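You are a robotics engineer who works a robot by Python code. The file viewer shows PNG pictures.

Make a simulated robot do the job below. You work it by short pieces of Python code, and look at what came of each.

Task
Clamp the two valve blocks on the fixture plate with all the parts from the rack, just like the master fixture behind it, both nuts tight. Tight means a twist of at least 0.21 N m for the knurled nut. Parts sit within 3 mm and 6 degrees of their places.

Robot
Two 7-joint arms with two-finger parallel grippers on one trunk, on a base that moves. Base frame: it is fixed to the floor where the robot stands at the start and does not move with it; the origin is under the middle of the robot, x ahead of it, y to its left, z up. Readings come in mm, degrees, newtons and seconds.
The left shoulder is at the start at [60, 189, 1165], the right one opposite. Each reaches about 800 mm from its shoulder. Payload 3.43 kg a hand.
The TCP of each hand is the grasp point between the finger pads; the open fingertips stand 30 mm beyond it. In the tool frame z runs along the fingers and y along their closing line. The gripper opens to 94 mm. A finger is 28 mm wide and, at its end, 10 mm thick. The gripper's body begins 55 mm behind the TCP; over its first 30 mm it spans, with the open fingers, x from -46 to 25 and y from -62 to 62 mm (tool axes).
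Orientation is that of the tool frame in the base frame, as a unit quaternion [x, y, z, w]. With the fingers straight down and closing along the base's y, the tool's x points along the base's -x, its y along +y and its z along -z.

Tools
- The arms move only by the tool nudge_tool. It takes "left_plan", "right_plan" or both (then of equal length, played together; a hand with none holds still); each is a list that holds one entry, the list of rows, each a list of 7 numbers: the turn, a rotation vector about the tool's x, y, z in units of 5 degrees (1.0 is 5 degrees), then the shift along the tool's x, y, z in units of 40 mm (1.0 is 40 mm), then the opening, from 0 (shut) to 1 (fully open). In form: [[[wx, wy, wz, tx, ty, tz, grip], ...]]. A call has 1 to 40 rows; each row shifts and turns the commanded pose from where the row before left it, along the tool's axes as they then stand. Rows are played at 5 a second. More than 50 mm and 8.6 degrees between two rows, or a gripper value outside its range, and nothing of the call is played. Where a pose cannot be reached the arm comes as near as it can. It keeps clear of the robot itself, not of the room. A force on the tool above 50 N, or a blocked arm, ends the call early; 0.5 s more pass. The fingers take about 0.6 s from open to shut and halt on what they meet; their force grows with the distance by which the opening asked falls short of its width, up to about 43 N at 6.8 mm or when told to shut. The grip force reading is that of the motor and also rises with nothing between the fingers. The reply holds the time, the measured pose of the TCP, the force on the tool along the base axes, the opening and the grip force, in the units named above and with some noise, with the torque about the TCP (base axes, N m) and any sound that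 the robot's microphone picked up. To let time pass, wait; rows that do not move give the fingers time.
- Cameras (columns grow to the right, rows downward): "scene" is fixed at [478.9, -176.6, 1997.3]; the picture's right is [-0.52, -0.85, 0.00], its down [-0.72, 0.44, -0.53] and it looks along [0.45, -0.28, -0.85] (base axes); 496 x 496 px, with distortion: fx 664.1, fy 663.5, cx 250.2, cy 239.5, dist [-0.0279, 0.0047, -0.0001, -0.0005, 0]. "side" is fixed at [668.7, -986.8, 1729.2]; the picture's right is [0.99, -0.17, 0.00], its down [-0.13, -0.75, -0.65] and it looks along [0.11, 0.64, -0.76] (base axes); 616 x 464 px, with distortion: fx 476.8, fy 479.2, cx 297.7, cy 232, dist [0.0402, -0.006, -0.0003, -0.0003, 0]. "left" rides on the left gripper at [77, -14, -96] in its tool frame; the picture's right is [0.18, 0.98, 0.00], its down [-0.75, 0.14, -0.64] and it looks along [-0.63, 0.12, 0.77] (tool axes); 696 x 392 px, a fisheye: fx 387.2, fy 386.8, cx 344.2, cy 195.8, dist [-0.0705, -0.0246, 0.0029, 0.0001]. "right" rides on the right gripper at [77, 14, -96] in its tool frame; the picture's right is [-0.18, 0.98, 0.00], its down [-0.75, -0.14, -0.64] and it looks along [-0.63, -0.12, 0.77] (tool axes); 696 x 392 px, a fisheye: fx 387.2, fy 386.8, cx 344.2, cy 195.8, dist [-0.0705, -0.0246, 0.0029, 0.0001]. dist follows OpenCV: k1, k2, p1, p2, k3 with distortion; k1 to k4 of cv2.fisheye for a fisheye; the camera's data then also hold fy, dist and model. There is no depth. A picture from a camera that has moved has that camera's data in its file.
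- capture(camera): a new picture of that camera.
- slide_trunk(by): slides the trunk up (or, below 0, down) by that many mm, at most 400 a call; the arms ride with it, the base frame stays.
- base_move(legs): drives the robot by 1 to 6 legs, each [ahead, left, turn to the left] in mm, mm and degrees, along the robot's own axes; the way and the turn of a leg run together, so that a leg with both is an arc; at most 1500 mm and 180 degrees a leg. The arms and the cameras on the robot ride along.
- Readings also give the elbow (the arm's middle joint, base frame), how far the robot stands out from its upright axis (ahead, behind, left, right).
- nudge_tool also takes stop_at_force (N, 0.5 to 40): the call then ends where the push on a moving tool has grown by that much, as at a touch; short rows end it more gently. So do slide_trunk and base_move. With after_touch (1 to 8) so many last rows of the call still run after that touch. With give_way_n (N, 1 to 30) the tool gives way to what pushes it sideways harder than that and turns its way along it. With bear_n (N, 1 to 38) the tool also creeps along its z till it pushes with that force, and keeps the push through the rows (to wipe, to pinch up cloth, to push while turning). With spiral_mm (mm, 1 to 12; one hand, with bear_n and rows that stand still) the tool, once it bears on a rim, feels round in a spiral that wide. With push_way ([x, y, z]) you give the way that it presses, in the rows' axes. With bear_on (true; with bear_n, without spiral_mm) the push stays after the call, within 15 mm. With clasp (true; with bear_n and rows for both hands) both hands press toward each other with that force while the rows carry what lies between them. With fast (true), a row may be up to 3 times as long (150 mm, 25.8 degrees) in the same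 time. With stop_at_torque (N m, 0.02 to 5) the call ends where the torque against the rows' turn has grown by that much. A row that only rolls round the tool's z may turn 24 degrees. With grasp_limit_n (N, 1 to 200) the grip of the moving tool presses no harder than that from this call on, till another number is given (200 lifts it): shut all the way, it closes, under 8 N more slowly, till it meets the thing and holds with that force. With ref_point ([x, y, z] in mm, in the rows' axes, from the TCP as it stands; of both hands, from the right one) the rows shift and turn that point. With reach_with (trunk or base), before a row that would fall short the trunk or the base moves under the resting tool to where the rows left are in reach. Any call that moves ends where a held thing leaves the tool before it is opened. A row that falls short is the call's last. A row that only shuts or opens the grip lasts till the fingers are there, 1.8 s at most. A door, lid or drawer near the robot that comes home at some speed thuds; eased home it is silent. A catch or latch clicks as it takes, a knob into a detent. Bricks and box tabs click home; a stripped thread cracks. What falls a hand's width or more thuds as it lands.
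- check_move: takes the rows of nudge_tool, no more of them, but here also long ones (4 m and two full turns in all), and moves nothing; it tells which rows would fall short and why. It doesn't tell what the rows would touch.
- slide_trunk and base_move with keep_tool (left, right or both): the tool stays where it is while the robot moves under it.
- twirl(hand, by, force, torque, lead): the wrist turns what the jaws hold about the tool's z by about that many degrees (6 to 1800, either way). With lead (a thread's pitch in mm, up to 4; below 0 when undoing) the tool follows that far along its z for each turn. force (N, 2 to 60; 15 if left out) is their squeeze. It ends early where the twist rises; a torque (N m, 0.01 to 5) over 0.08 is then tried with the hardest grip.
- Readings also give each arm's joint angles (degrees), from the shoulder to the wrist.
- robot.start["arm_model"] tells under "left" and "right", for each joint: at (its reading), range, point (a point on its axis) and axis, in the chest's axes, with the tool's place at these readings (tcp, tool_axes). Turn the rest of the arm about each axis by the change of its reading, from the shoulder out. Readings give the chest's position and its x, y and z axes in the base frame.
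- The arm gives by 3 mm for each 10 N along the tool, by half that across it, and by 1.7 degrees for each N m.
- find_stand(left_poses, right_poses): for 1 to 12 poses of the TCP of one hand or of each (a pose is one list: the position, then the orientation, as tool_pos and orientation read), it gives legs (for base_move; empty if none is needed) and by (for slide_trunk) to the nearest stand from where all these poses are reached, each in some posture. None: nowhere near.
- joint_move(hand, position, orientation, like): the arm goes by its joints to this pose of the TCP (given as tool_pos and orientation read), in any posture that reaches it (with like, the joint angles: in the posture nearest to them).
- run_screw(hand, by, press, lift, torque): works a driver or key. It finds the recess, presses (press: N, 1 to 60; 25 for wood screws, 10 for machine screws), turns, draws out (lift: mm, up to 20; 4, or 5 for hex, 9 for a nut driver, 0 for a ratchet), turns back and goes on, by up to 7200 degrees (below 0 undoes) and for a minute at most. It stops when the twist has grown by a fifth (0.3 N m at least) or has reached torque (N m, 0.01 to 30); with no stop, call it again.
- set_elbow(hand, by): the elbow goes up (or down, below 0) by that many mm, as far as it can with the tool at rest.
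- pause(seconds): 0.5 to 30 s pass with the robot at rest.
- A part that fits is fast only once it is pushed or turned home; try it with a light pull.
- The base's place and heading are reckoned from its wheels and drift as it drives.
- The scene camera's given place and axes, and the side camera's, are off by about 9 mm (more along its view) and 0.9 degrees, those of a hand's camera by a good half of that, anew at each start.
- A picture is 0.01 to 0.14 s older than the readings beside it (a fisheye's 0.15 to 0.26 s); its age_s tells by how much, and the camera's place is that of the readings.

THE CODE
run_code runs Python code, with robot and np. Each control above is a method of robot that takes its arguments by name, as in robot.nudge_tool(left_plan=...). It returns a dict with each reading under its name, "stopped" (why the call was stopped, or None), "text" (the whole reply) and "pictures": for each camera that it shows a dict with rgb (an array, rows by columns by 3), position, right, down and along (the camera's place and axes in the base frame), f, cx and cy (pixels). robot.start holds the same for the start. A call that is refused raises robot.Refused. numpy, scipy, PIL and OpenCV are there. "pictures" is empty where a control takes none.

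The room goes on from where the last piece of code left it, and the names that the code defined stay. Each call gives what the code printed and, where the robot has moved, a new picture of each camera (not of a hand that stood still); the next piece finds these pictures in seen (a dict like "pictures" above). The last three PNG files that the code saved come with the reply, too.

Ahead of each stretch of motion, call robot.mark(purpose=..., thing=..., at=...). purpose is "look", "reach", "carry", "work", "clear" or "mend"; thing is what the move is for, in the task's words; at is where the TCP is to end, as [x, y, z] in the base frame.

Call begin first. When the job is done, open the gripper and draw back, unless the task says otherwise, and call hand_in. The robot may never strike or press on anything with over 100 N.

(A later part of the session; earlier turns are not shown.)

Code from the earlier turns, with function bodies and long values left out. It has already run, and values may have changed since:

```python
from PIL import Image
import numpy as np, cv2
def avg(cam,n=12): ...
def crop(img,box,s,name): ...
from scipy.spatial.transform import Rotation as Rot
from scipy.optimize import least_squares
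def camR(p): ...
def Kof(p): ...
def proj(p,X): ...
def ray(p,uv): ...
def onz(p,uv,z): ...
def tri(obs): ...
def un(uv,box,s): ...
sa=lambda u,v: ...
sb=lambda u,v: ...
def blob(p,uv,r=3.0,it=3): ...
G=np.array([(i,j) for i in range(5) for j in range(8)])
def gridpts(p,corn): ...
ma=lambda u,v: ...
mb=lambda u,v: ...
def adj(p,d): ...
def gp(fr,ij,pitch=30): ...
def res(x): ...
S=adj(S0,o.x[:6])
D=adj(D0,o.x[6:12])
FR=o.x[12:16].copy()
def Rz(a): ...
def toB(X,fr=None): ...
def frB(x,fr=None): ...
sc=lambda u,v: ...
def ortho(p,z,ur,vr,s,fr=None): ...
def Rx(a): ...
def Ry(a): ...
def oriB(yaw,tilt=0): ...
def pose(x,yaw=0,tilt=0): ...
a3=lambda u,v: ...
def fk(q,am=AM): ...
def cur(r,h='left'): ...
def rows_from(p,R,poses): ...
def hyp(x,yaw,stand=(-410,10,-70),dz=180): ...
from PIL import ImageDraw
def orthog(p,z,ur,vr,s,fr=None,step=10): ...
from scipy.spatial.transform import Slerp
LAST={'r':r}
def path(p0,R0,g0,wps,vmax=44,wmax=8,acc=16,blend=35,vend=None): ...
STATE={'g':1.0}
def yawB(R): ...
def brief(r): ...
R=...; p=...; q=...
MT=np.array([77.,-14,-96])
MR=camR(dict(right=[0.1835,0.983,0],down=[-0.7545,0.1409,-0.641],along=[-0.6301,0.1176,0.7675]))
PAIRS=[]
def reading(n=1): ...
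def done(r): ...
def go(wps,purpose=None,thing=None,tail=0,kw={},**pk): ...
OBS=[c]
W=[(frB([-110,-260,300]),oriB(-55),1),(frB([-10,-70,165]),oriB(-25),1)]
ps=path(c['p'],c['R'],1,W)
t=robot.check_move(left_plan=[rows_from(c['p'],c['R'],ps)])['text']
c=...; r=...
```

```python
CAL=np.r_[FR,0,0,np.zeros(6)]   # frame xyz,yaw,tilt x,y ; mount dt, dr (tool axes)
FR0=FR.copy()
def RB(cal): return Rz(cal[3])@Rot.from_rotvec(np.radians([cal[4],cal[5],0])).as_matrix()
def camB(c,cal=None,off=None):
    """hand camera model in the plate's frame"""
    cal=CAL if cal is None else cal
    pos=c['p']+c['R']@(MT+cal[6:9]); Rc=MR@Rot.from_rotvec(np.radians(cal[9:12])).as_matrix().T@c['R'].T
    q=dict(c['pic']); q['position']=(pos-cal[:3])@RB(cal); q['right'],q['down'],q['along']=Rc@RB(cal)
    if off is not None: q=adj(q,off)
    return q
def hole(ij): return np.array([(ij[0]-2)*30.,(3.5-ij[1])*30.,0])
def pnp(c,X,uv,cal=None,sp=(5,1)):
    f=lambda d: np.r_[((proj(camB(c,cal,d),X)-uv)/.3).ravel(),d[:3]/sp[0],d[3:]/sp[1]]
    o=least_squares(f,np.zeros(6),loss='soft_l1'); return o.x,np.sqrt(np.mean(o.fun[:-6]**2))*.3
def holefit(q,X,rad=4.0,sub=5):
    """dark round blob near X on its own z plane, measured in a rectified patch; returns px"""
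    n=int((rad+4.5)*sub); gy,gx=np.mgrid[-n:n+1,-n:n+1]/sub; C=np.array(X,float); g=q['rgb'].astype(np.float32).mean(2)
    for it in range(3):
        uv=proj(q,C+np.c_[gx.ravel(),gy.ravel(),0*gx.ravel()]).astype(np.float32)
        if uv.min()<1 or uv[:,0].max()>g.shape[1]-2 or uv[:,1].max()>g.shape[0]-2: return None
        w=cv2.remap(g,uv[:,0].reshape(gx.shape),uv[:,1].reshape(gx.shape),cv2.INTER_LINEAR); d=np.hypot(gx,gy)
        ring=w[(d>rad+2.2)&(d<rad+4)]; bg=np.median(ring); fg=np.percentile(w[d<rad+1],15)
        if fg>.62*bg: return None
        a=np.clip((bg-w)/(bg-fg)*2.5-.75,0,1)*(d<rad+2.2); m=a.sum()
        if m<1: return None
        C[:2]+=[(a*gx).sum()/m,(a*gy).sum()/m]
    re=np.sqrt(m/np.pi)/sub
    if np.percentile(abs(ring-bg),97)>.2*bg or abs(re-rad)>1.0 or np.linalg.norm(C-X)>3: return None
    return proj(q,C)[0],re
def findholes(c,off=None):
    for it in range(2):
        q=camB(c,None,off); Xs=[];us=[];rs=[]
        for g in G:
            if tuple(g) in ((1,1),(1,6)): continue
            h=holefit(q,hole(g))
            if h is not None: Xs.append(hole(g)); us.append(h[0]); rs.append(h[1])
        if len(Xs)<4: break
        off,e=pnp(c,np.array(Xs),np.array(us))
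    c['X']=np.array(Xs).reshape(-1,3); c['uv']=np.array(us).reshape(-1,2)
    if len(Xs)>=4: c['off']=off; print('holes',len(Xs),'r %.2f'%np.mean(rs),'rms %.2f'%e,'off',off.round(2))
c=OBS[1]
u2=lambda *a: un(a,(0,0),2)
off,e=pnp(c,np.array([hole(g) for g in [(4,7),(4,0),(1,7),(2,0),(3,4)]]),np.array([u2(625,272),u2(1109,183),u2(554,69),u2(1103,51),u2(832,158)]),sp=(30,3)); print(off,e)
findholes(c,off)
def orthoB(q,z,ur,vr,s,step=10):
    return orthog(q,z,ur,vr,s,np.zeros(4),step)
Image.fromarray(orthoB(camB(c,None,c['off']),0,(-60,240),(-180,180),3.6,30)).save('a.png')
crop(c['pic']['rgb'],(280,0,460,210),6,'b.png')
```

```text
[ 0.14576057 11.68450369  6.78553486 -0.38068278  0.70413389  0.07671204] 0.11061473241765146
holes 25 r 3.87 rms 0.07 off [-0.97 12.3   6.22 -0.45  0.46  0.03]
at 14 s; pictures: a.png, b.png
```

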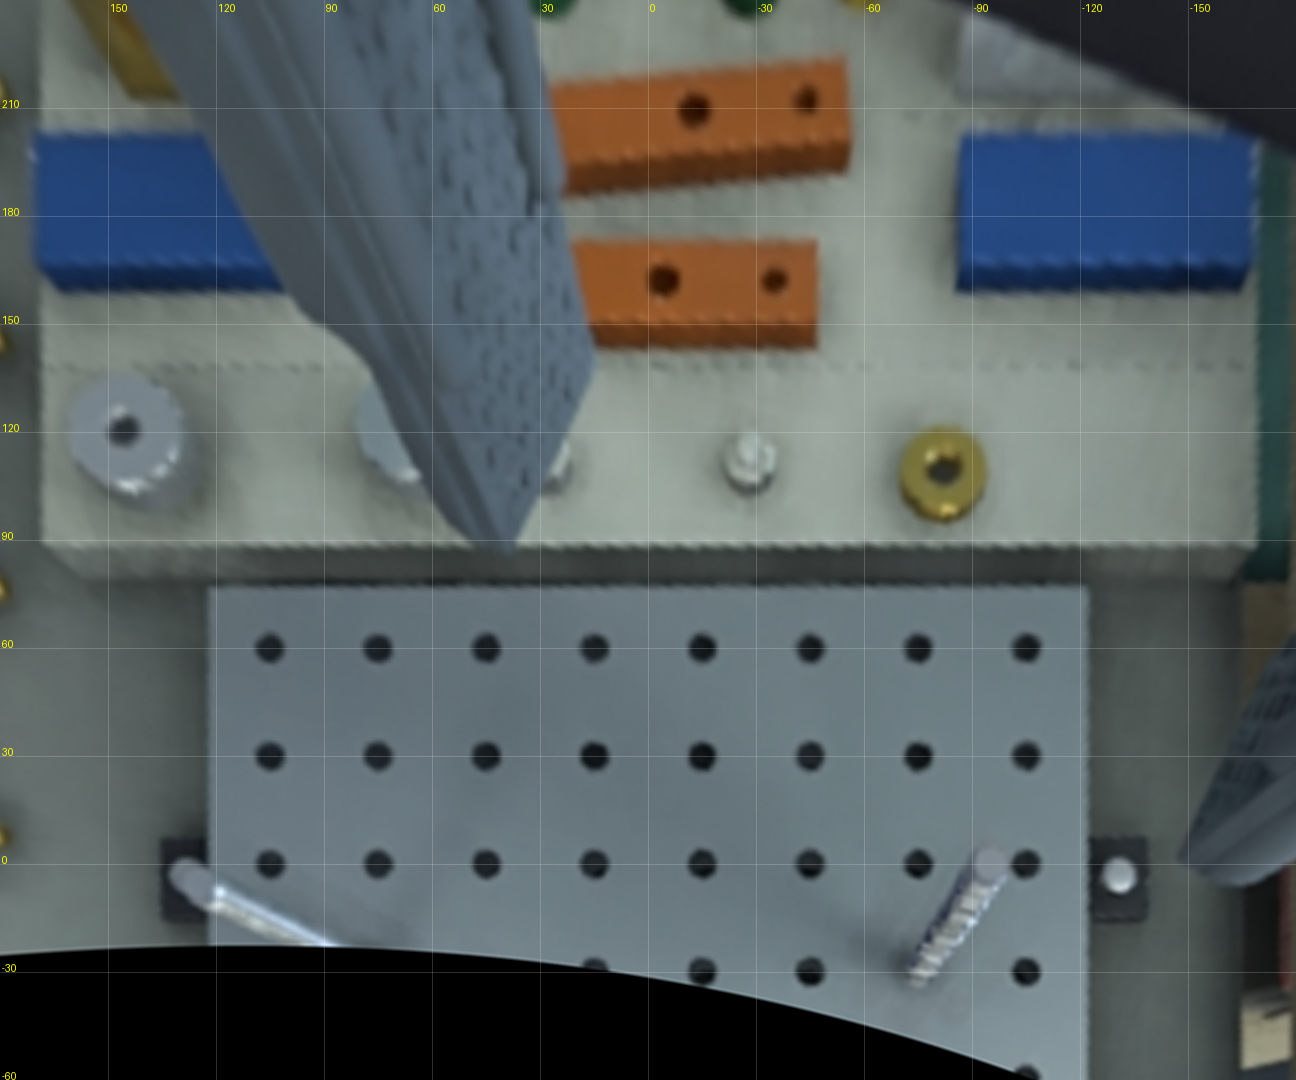

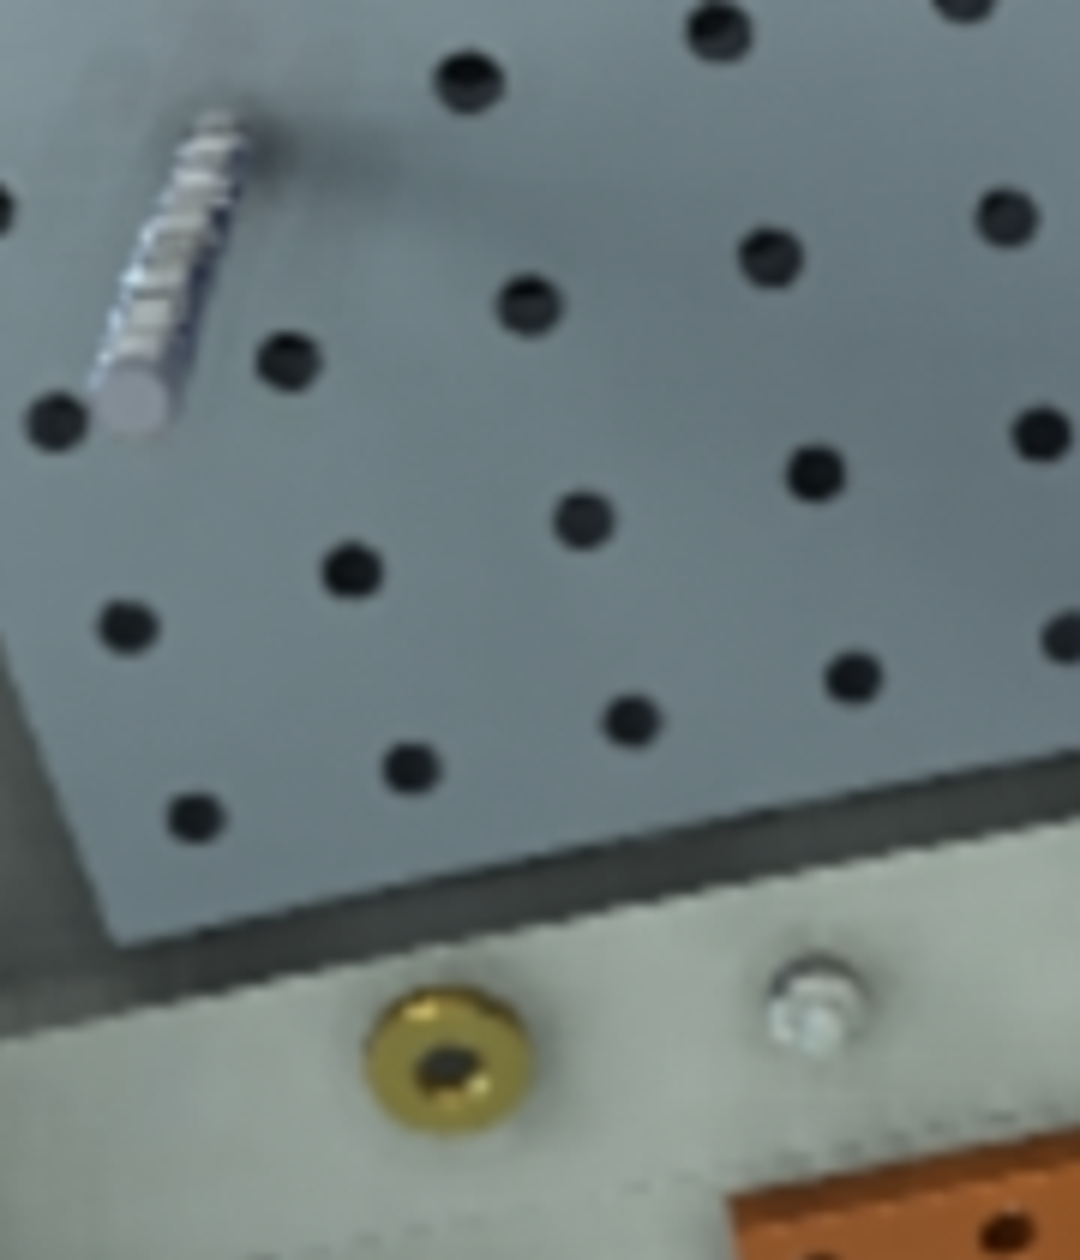

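```python
def camT(c,cal=None):
    cal=CAL if cal is None else cal
    q=dict(c['pic']); q['position']=MT+cal[6:9]; q['right'],q['down'],q['along']=MR@Rot.from_rotvec(np.radians(cal[9:12])).as_matrix().T; return q
def fixB(p):
    q=dict(p); q['position']=toB(p['position'],FR0); q['right'],q['down'],q['along']=camR(p)@Rz(FR0[3]); return q
SB=fixB(S); DB=fixB(D)
def now(cam,n=8):
    q=dict(SB if cam=='scene' else DB); q['rgb']=avg(cam,n)['rgb']; return q
def overlay(q,box,s,lines=(),pts=(),name=None):
    im=Image.fromarray(q['rgb']).crop(box); im=im.resize((int(im.width*s),int(im.height*s)),Image.BICUBIC); d=ImageDraw.Draw(im)
    f=lambda X: (proj(q,X)-np.array(box[:2])+.5)*s-.5
    for L in lines:
        L=np.array(L,float); L=np.vstack([np.linspace(a,b,6) for a,b in zip(L[:-1],L[1:])]); d.line([tuple(x) for x in f(L)],fill=(255,0,255),width=1)
    for X in pts:
        u,v=f(X)[0]; d.line([(u-4,v),(u+4,v)],fill=(0,255,255)); d.line([(u,v-4),(u,v+4)],fill=(0,255,255))
    if name: im.save(name)
    return im
def fingers(g):
    return [[(14,s*g/2,-40),(14,s*g/2,30),(-14,s*g/2,30),(-14,s*g/2,-40)] for s in(1,-1)]+[[(14,s*g/2,30),(14,s*(g/2+10),30),(-14,s*(g/2+10),30),(-14,s*g/2,30)] for s in (1,-1)]
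overlay(camT(c),(80,60,620,320),2.6,fingers(94),[(0,0,0)],'a.png')
s1=now('scene'); d1=now('side')
def toolB(c,X,off=None):
    return (c['p']+np.array(X,float)@c['R'].T-CAL[:3])@RB(CAL)+(0 if off is None else off)
L=[toolB(c,l,np.array([-1,12.3,6.2])) for l in fingers(94)]
a=overlay(s1,(235,175,345,285),7,L); b=overlay(d1,(360,210,470,320),7,L)
Image.fromarray(np.hstack([np.array(a),np.array(b)])).save('b.png')
```

```text
at 14 s; pictures: a.png, b.png
```

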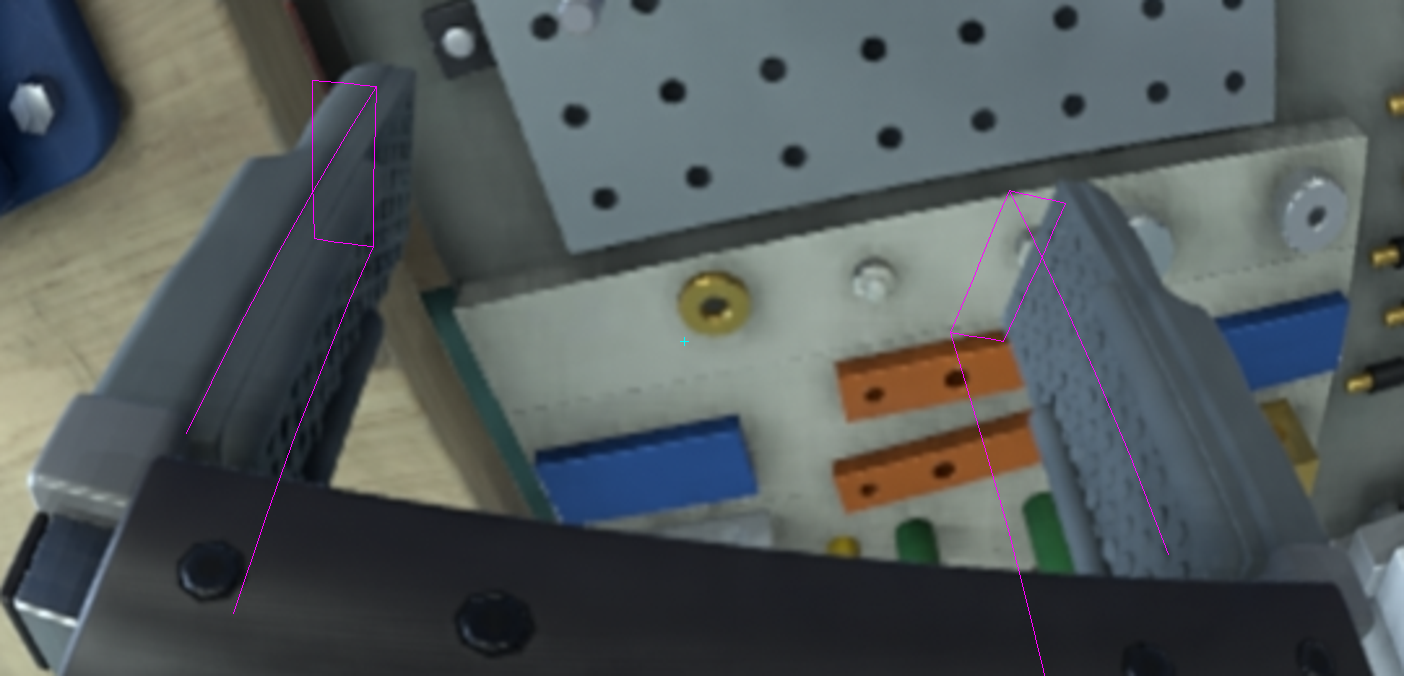

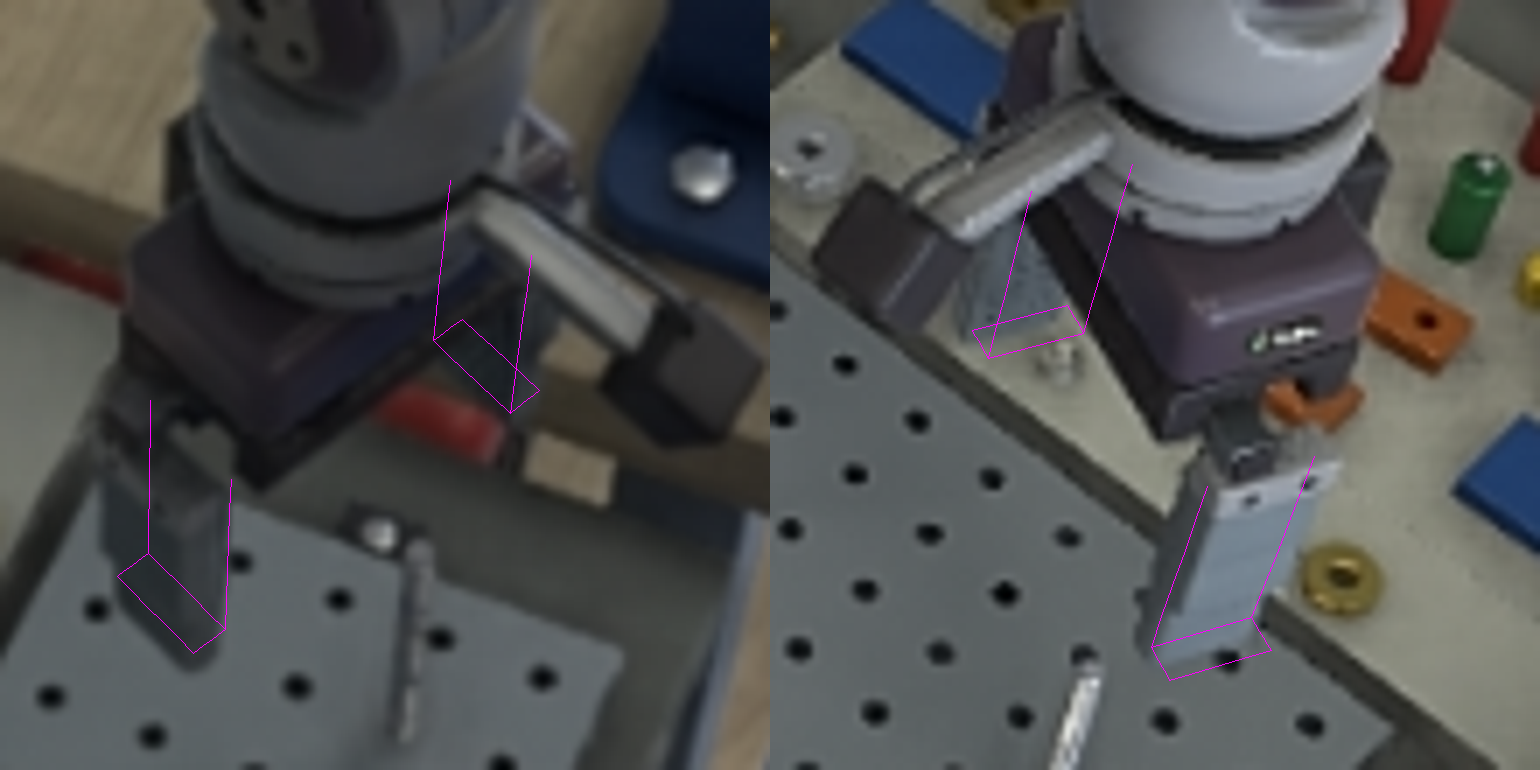

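```python
ua=lambda u,v: un((u,v),(80,60),2.6)
TOOLOBS=[((14,-47,30),ua(415,70),1.),((-14,-47,30),ua(405,226),2.5),((14,47,30),ua(1060,181),1.),((-14,47,30),ua(1004,316),1.)]
def calfit(verbose=True):
    global CAL,FR
    use=[c for c in OBS if len(c.get('X',[]))>=4]
    def f(x):
        cal=x[:12]; r=[]
        for i,c in enumerate(use):
            off=x[12+6*i:18+6*i]
            r.append(((proj(camB(c,cal,off),c['X'])-c['uv'])/c.get('sig',.2)).ravel()); r.append(off[:3]/.3); r.append(off[3:]/.05)
        q=camT(OBS[0],cal)
        for X,uv,s in TOOLOBS: r.append((proj(q,X)[0]-uv)/s)
        r+= [(cal[:3]-FR0[:3])/15,[(cal[3]-FR0[3])/1.5],cal[4:6]/.1,cal[6:9]/4,cal[9:12]/.4]
        return np.concatenate(r)
    o=least_squares(f,np.r_[CAL,np.zeros(6*len(use))],loss='soft_l1'); CAL=o.x[:12].copy(); FR=CAL[:4].copy()
    sd=np.sqrt(np.diag(np.linalg.inv(o.jac.T@o.jac)))[:12]
    if verbose:
        print('CAL',CAL.round(2)); print('sd ',sd.round(2))
        for i,c in enumerate(use): print('  ',o.x[12+6*i:18+6*i].round(2))
    for i,c in enumerate(use): c['off']=o.x[12+6*i:18+6*i]
    return o
o=calfit(); print([ (proj(camT(c),X)[0]-uv).round(1) for X,uv,s in TOOLOBS]); print(toB(c['p']))
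L=[toolB(c,l) for l in fingers(94)]
a=overlay(s1,(235,175,345,285),7,L); b=overlay(d1,(360,210,470,320),7,L)
Image.fromarray(np.hstack([np.array(a),np.array(b)])).save('b.png')
overlay(camT(c),(80,60,620,320),2.6,fingers(94),[(0,0,0)],'a.png')
```

```text
CAL [ 9.3866e+02 -4.9042e+02  8.6451e+02  3.3620e+01  2.0000e-02 -3.0000e-02
 -5.0000e+00 -4.2800e+00  1.9800e+00  5.8000e-01  1.6000e-01  5.0000e-01]
sd  [0.79 0.61 0.88 0.4  0.1  0.1  0.64 0.7  0.81 0.17 0.18 0.39]
   [-0.    0.01  0.   -0.    0.01  0.  ]
[array([ 0.3, -0.7]), array([1.6, 3.6]), array([ 0.2, -0.7]), array([-1.9,  3.3])]
[-13.61723852 -50.80011036 175.28320607]
at 14 s; pictures: b.png, a.png
```

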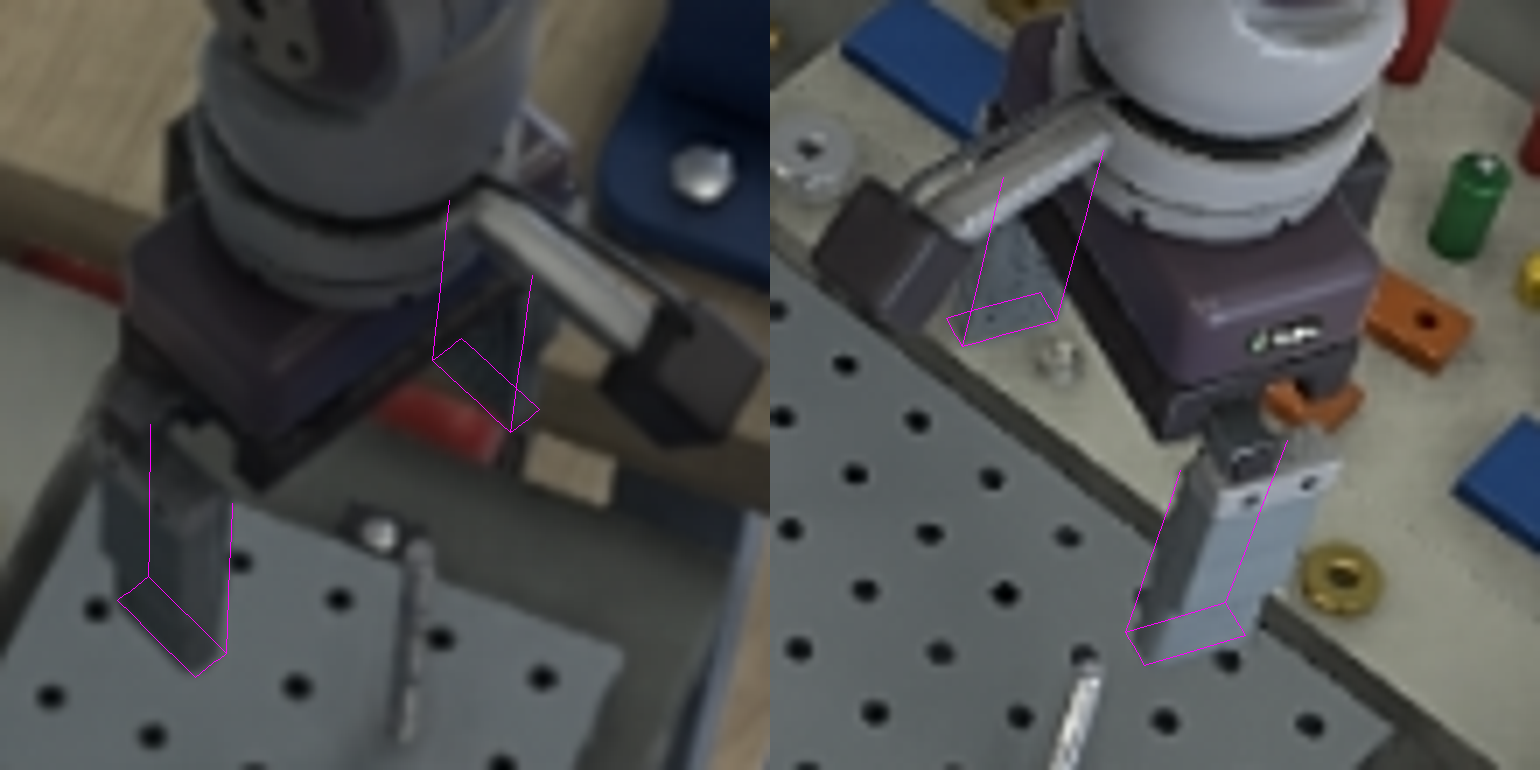

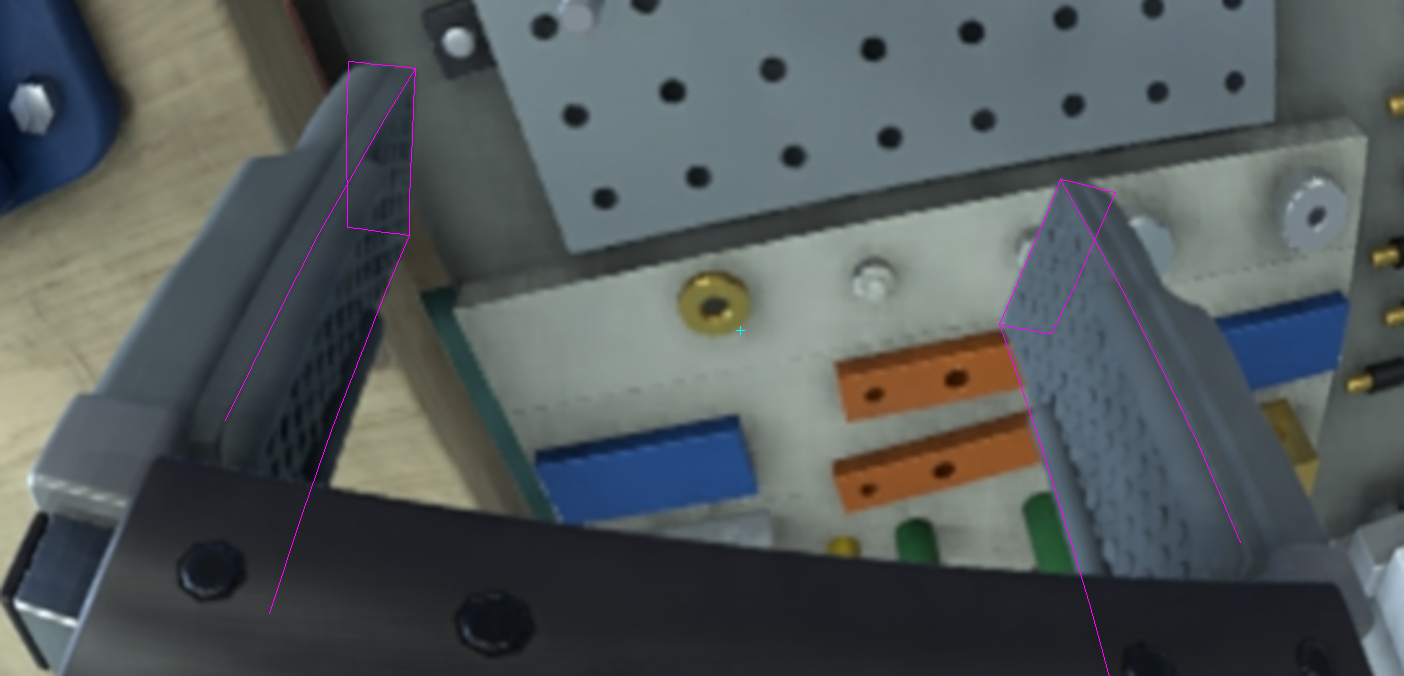

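```python
np.set_printoptions(suppress=True,linewidth=160)
q=camT(c)
for uv in [(297,150),(250,158),(165,275),(80,395),(1170,292),(1202,307),(1325,545)]:
    d=ray(q,ua(*uv))[0]; X=q['position']+d*(13-q['position'][0])/d[0]; print(uv,X.round(1))
r=go([([200,-120,150],0,50),([295,-140,105],0,34)],'reach','red pin')
c=reading(8); OBS.append(c)
def circ(C,r,n=24): 
    a=np.linspace(0,2*np.pi,n+1); return np.c_[C[0]+r*np.cos(a),C[1]+r*np.sin(a),np.full(n+1,C[2])]
RED=[(295,140-56*i) for i in range(6)]
L=[circ((u,v,z),8) for u,v in RED for z in(-2,54)]
overlay(camB(c),(100,0,696,300),2.4,L+[toolB(c,l) for l in fingers(34)],name='a.png')
```

```text
(297, 150) [ 13.  -56.    5.9]
(250, 158) [ 13.  -61.1   2.9]
(165, 275) [ 13.  -61.6 -21.1]
(80, 395) [ 13.  -62.7 -39.4]
(1170, 292) [13.  57.1  5.8]
(1202, 307) [13.  61.9  3.7]
(1325, 545) [ 13.   62.  -38.8]
t 16.4 B [ 294.1 -139.   106.3] yaw 0.2 lean [-0.   0.3] F [-0.4  0.6 -0.4] T [0.02, 0.02, 0.0] gap 34.0 gf 0.0  
    ["left joints allow a turn about the tool's z of: [180.0, -150.0]"]
    cam-derived B [ 294.73 -140.27  104.73] yaw 0.18 lean [0.06 0.24]
at 16 s; pictures: scene, left, side, a.png
```

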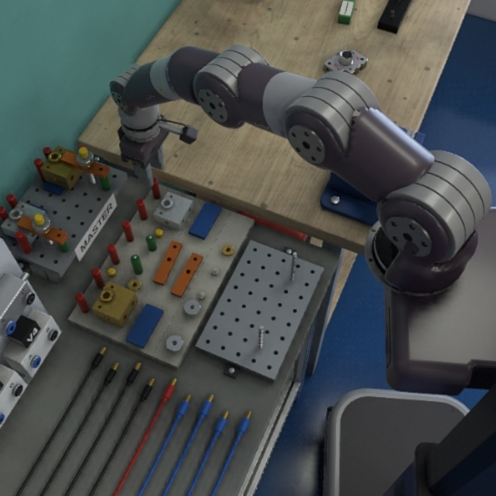

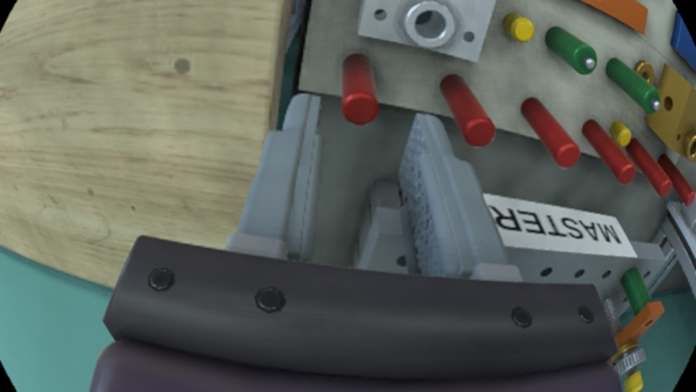

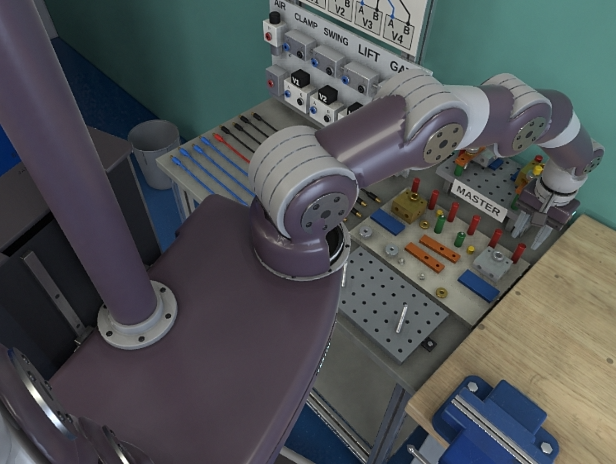

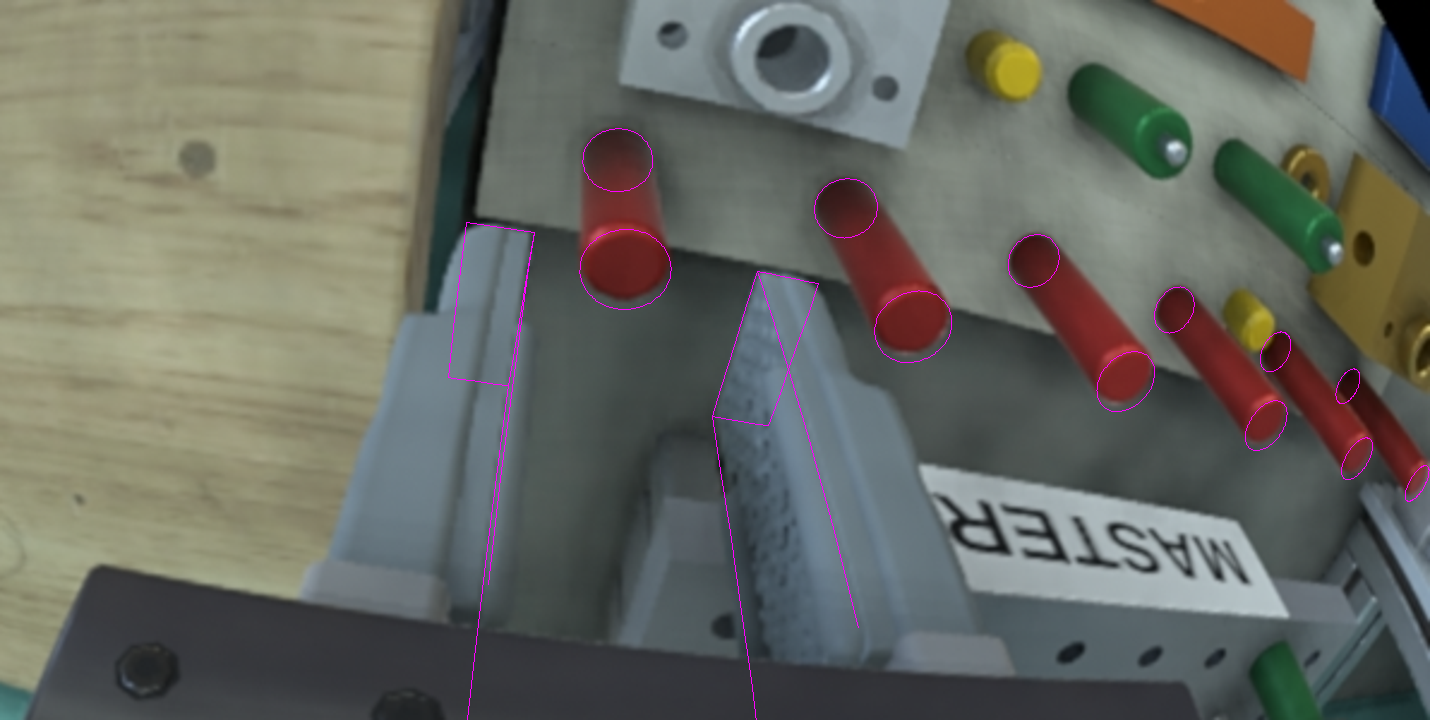

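```python
def grip(g,purpose=None,thing=None,**kw):
    if purpose: robot.mark(purpose=purpose,thing=thing,at=[float(v) for v in reading()['p']])
    r=robot.nudge_tool(left_plan=[[[0,0,0,0,0,0,g/94.]]],**kw); STATE['g']=g/94.; return done(r)
r=go([([294.8,-140,55],0,28)],'reach','red pin')
c1=reading(6)
r=grip(0)
c2=reading(6)
a=overlay(camB(c1),(250,20,480,280),3,L); b=overlay(camB(c2),(250,20,480,280),3,L)
Image.fromarray(np.hstack([np.array(a),np.array(b)])).save('a.png')
```

```text
t 18.5 B [ 292.7 -137.9   53.7] yaw -0.3 lean [-0.1 -0.2] F [-0.6  0.5  0.3] T [0.0, 0.01, 0.02] gap 28.0 gf 0.1  
    ["left joints allow a turn about the tool's z of: [180.0, -150.0]"]
    cam-derived B [ 294.1  -140.59   54.01] yaw -0.31 lean [ 0.11 -0.11]
t 19.1 B [ 292.7 -138.    54.1] yaw -0.3 lean [-0.2 -0.2] F [-0.1 -0.1 -0.6] T [-0.03, -0.02, -0.01] gap 14.7 gf 43.1  
    ["left joints allow a turn about the tool's z of: [180.0, -150.0]"]
    cam-derived B [ 294.04 -140.7    54.39] yaw -0.31 lean [ 0.01 -0.06]
at 19 s; pictures: scene, left, side, a.png
```

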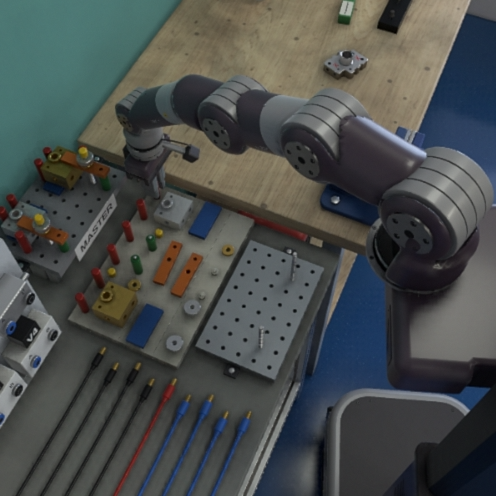

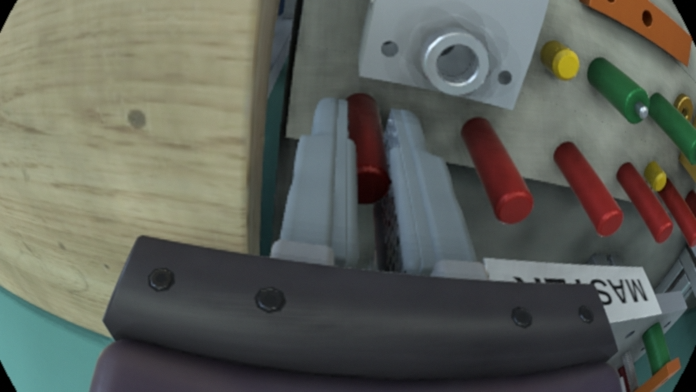

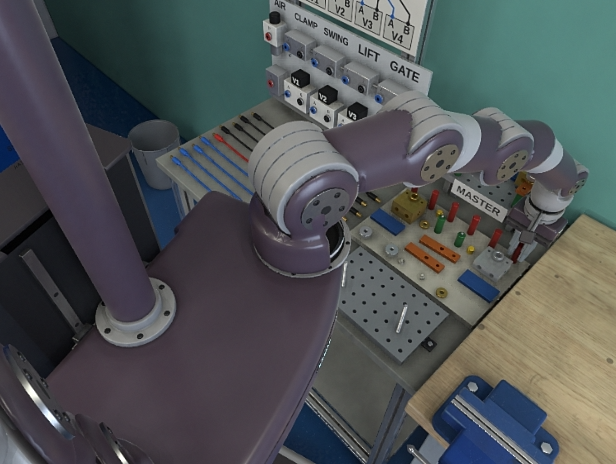

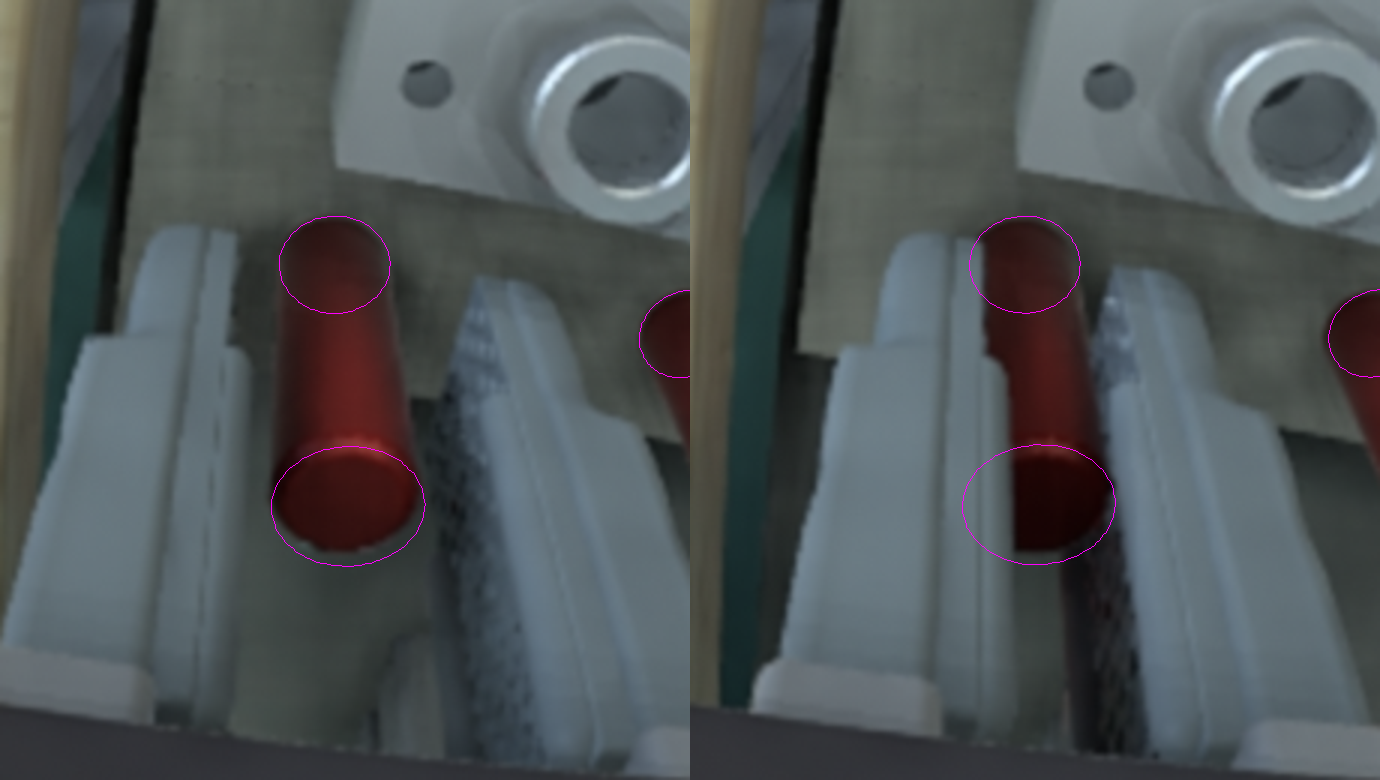

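```python
p=toB(reading()['p'])
r=go([([p[0],p[1],125],0,0),([60,-108,125],0,0),([0,-105,110],0,0),([0,-105,80],0,0)],'carry','red pin',blend=30)
c=reading(8); OBS.append(c); findholes(c)
q=camB(c,None,c.get('off'))
overlay(q,(200,0,560,260),4,[circ(hole(g),4) for g in G]+[toolB(c,circ((0,0,z),rr)) for z,rr in((55,8),(55,4),(67,4))],name='a.png')
```

```text
t 22.3 B [  -1.5 -105.4   82.8] yaw 0.1 lean [ 0.2 -0.1] F [ 0.4  1.1 -0.8] T [0.03, 0.01, -0.02] gap 14.7 gf 42.9  
    ["left joints allow a turn about the tool's z of: [360.0, -300.0]"]
    cam-derived B [  -1.84 -106.07   83.59] yaw 0.20 lean [ 0.25 -0.14]
holes 26 r 3.91 rms 0.05 off [ 1.84 -0.12 -0.45  0.03  0.26 -0.08]
at 22 s; pictures: scene, left, side, a.png
```

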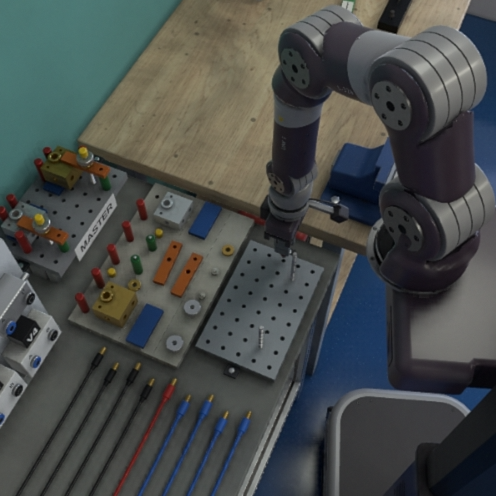

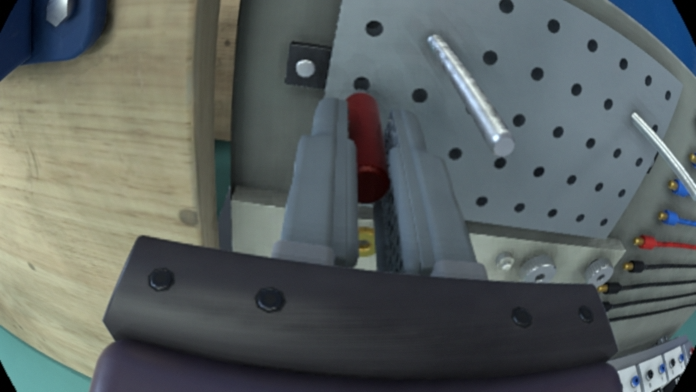

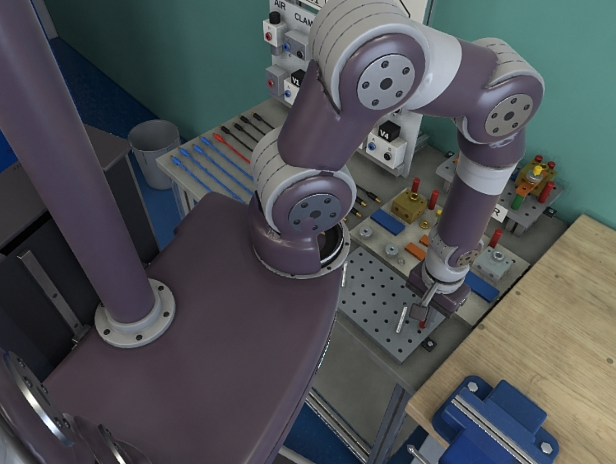

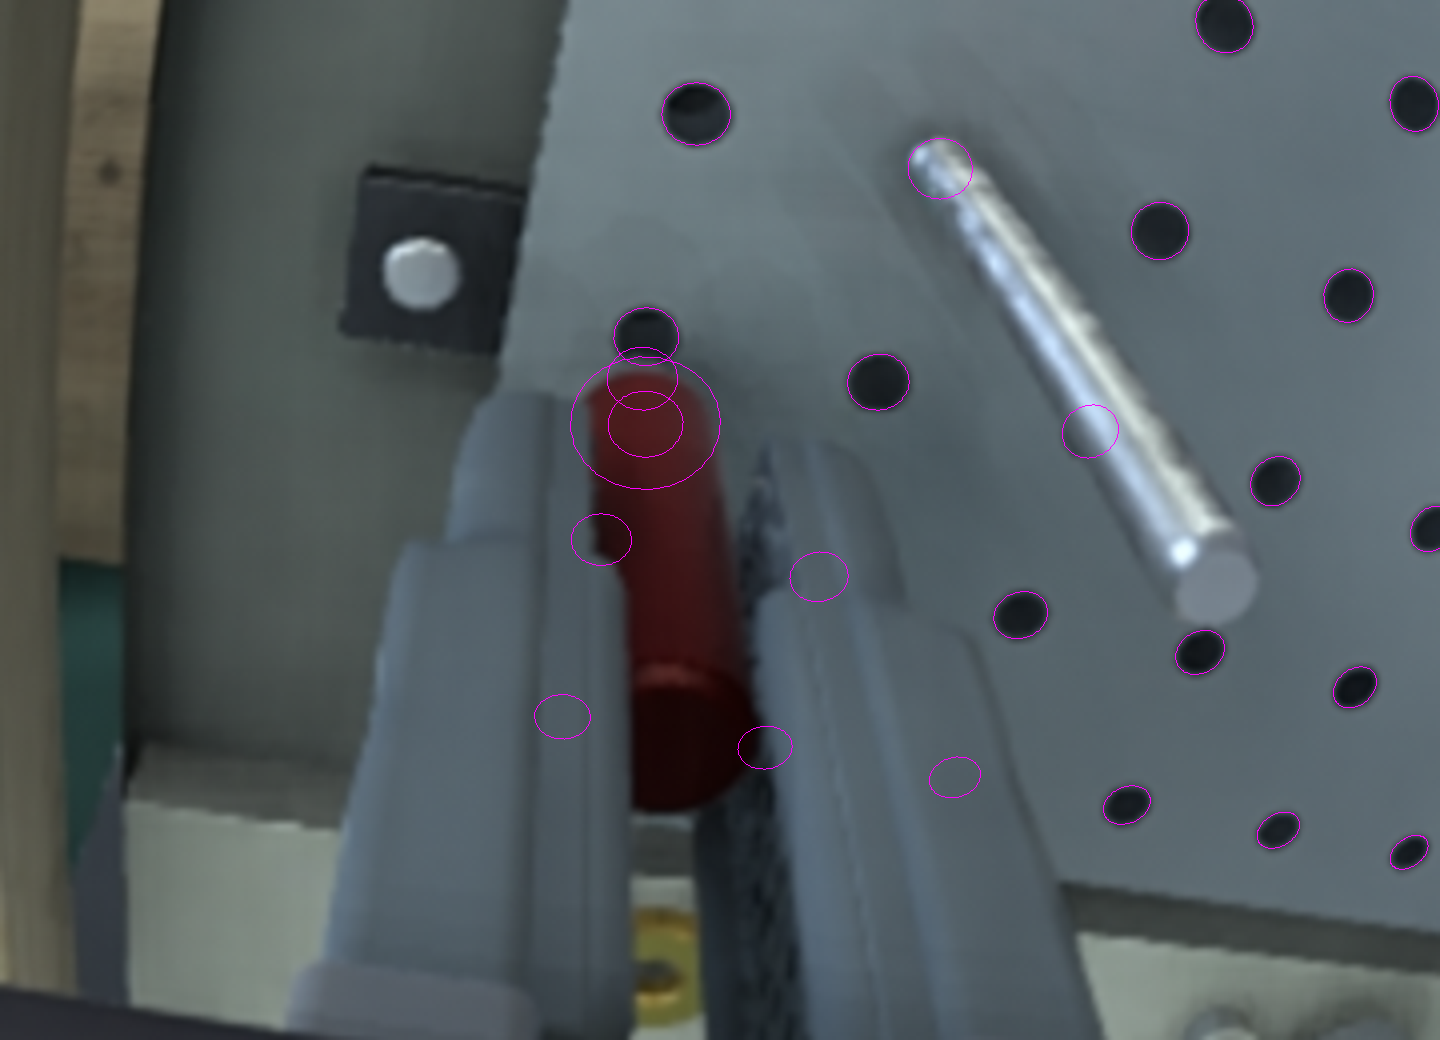

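```python
def mountR(cal=None):
    cal=CAL if cal is None else cal
    return MR@Rot.from_rotvec(np.radians(cal[9:12])).as_matrix().T
def truetool(c):
    q=camB(c,None,c.get('off')); R=camR(q).T@mountR(); return q['position']-R@(MT+CAL[6:9]),R
def showtrue(c):
    p,R=truetool(c); print('true B',p.round(2),'yaw %.2f'%np.degrees(np.arctan2(-R[1,0],-R[0,0])),'lean',np.degrees(R[:2,2]).round(2)); return p,R
from scipy.ndimage import map_coordinates, gaussian_filter1d
def edgefit(q,model,x0,sig,search=(3.5,2,1.5),chan=None,show=False):
    """model(x)->(points Nx3, outward 3D normals Nx3); snaps the contour to colour edges"""
    img=q['rgb'].astype(float); img=np.sqrt(img+5)*8 if chan is None else chan(img)[...,None]
    x=np.array(x0,float); x0=x.copy(); sig=np.array(sig,float)
    for Rr in search:
        X,T=model(x); uv=proj(q,X); t=proj(q,X+.05*T)-uv; t/=np.linalg.norm(t,axis=1,keepdims=True); n=np.c_[-t[:,1],t[:,0]]
        s=np.arange(-Rr-2,Rr+2.01,.25); Pp=uv[:,None]+s[None,:,None]*n[:,None]
        v=np.mean([np.stack([map_coordinates(img[...,k],[(Pp+o*t[:,None])[...,1],(Pp+o*t[:,None])[...,0]],order=1,mode='nearest') for k in range(img.shape[2])],-1) for o in(-.7,0,.7)],0)
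        g=np.linalg.norm(gaussian_filter1d(v,2,axis=1,order=1),axis=2)*4; g[:,abs(s)>Rr]=0
        k=g.argmax(1); gm=g.max(1); w=np.clip(g-.75*gm[:,None],0,None)*(abs(s[None]-s[k][:,None])<1.3); sk=(w*s).sum(1)/(w.sum(1)+1e-9)
        ok=(gm>2.0)&(abs(s[k])<Rr-.1)&(uv[:,0]>3)&(uv[:,1]>3)&(uv[:,0]<img.shape[1]-4)&(uv[:,1]<img.shape[0]-4); tg=uv+sk[:,None]*n
        f=lambda y: np.r_[(((proj(q,model(y)[0])-tg)*n).sum(1)/.4)[ok],(y-x0)/sig]
        o=least_squares(f,x,loss='soft_l1'); x=o.x
    e=o.fun[:ok.sum()]*.4
    return x,dict(n=int(ok.sum()),of=len(ok),mad=round(float(np.median(abs(e))),2),sd=np.sqrt(np.diag(np.linalg.inv(o.jac.T@o.jac))).round(2))
def arc(C,r,a0,a1,n=14):
    a=np.radians(np.linspace(a0,a1,n)); return np.c_[C[0]+r*np.cos(a),C[1]+r*np.sin(a),np.full(n,C[2])],np.c_[-np.sin(a),np.cos(a),0*a]
def seg(A,B,n=10):
    A=np.array(A,float);B=np.array(B,float); return np.linspace(A,B,n),np.tile((B-A)/np.linalg.norm(B-A),(n,1))
def cat(*ms): return np.vstack([m[0] for m in ms]),np.vstack([m[1] for m in ms])
def silh(q,C,r,z0,z1,side,n=10):
    d=q['position'][:2]-np.array(C[:2]); a=np.arctan2(d[1],d[0])+side*np.arccos(r/np.linalg.norm(d)); e=np.array(C[:2])+r*np.array([np.cos(a),np.sin(a)])
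    return seg([*e,z0],[*e,z1],n)
def dots(q,box,s,X,name=None,lines=()):
    im=overlay(q,box,s,lines); d=ImageDraw.Draw(im)
    for u,v in (proj(q,X)-np.array(box[:2])+.5)*s-.5: d.ellipse([u-1.2,v-1.2,u+1.2,v+1.2],fill=(0,255,255))
    if name: im.save(name)
    return im
showtrue(c)
qt=camT(c); redch=lambda im: 60*(np.log(im[...,0]+8)-np.log((im[...,1]+im[...,2])/2+8))
def pinm(x): return cat(arc((x[0],x[1],x[2]),8,-45,65),silh(qt,x,8,x[2]-2,x[2]-28,1),arc((x[0],x[1],x[2]-x[3]),8,120,190))
for z in (55,56,57):
    x,inf=edgefit(qt,pinm,[0,0,z,55],[3,3,.01,3],chan=redch); print(x.round(2),inf)
a=dots(qt,(320,70,420,220),6,pinm(x)[0])
d1=now('side'); p,R=truetool(c); uv=proj(d1,p+R@[0,0,55])[0].round().astype(int)
b=overlay(d1,(uv[0]-20,uv[1]-30,uv[0]+20,uv[1]+20),18,[p+circ((x[0],x[1],z),rr)@R.T for z,rr in((56,8),(66,4))])
Image.fromarray(np.hstack([np.array(a),np.array(b)])).save('a.png')
```

```text
true B [  -0.36 -106.22   82.86] yaw 0.12 lean [-0.03 -0.12]
[-1.2  -0.24 55.   55.  ] {'n': 24, 'of': 38, 'mad': 0.28, 'sd': array([0.08, 0.06, 0.01, 3.  ])}
[-1.63 -0.05 56.   52.26] {'n': 36, 'of': 38, 'mad': 0.31, 'sd': array([0.08, 0.06, 0.01, 0.15])}
[-2.06  0.1  57.   52.72] {'n': 36, 'of': 38, 'mad': 0.29, 'sd': array([0.08, 0.06, 0.01, 0.14])}
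at 22 s; pictures: a.png
```

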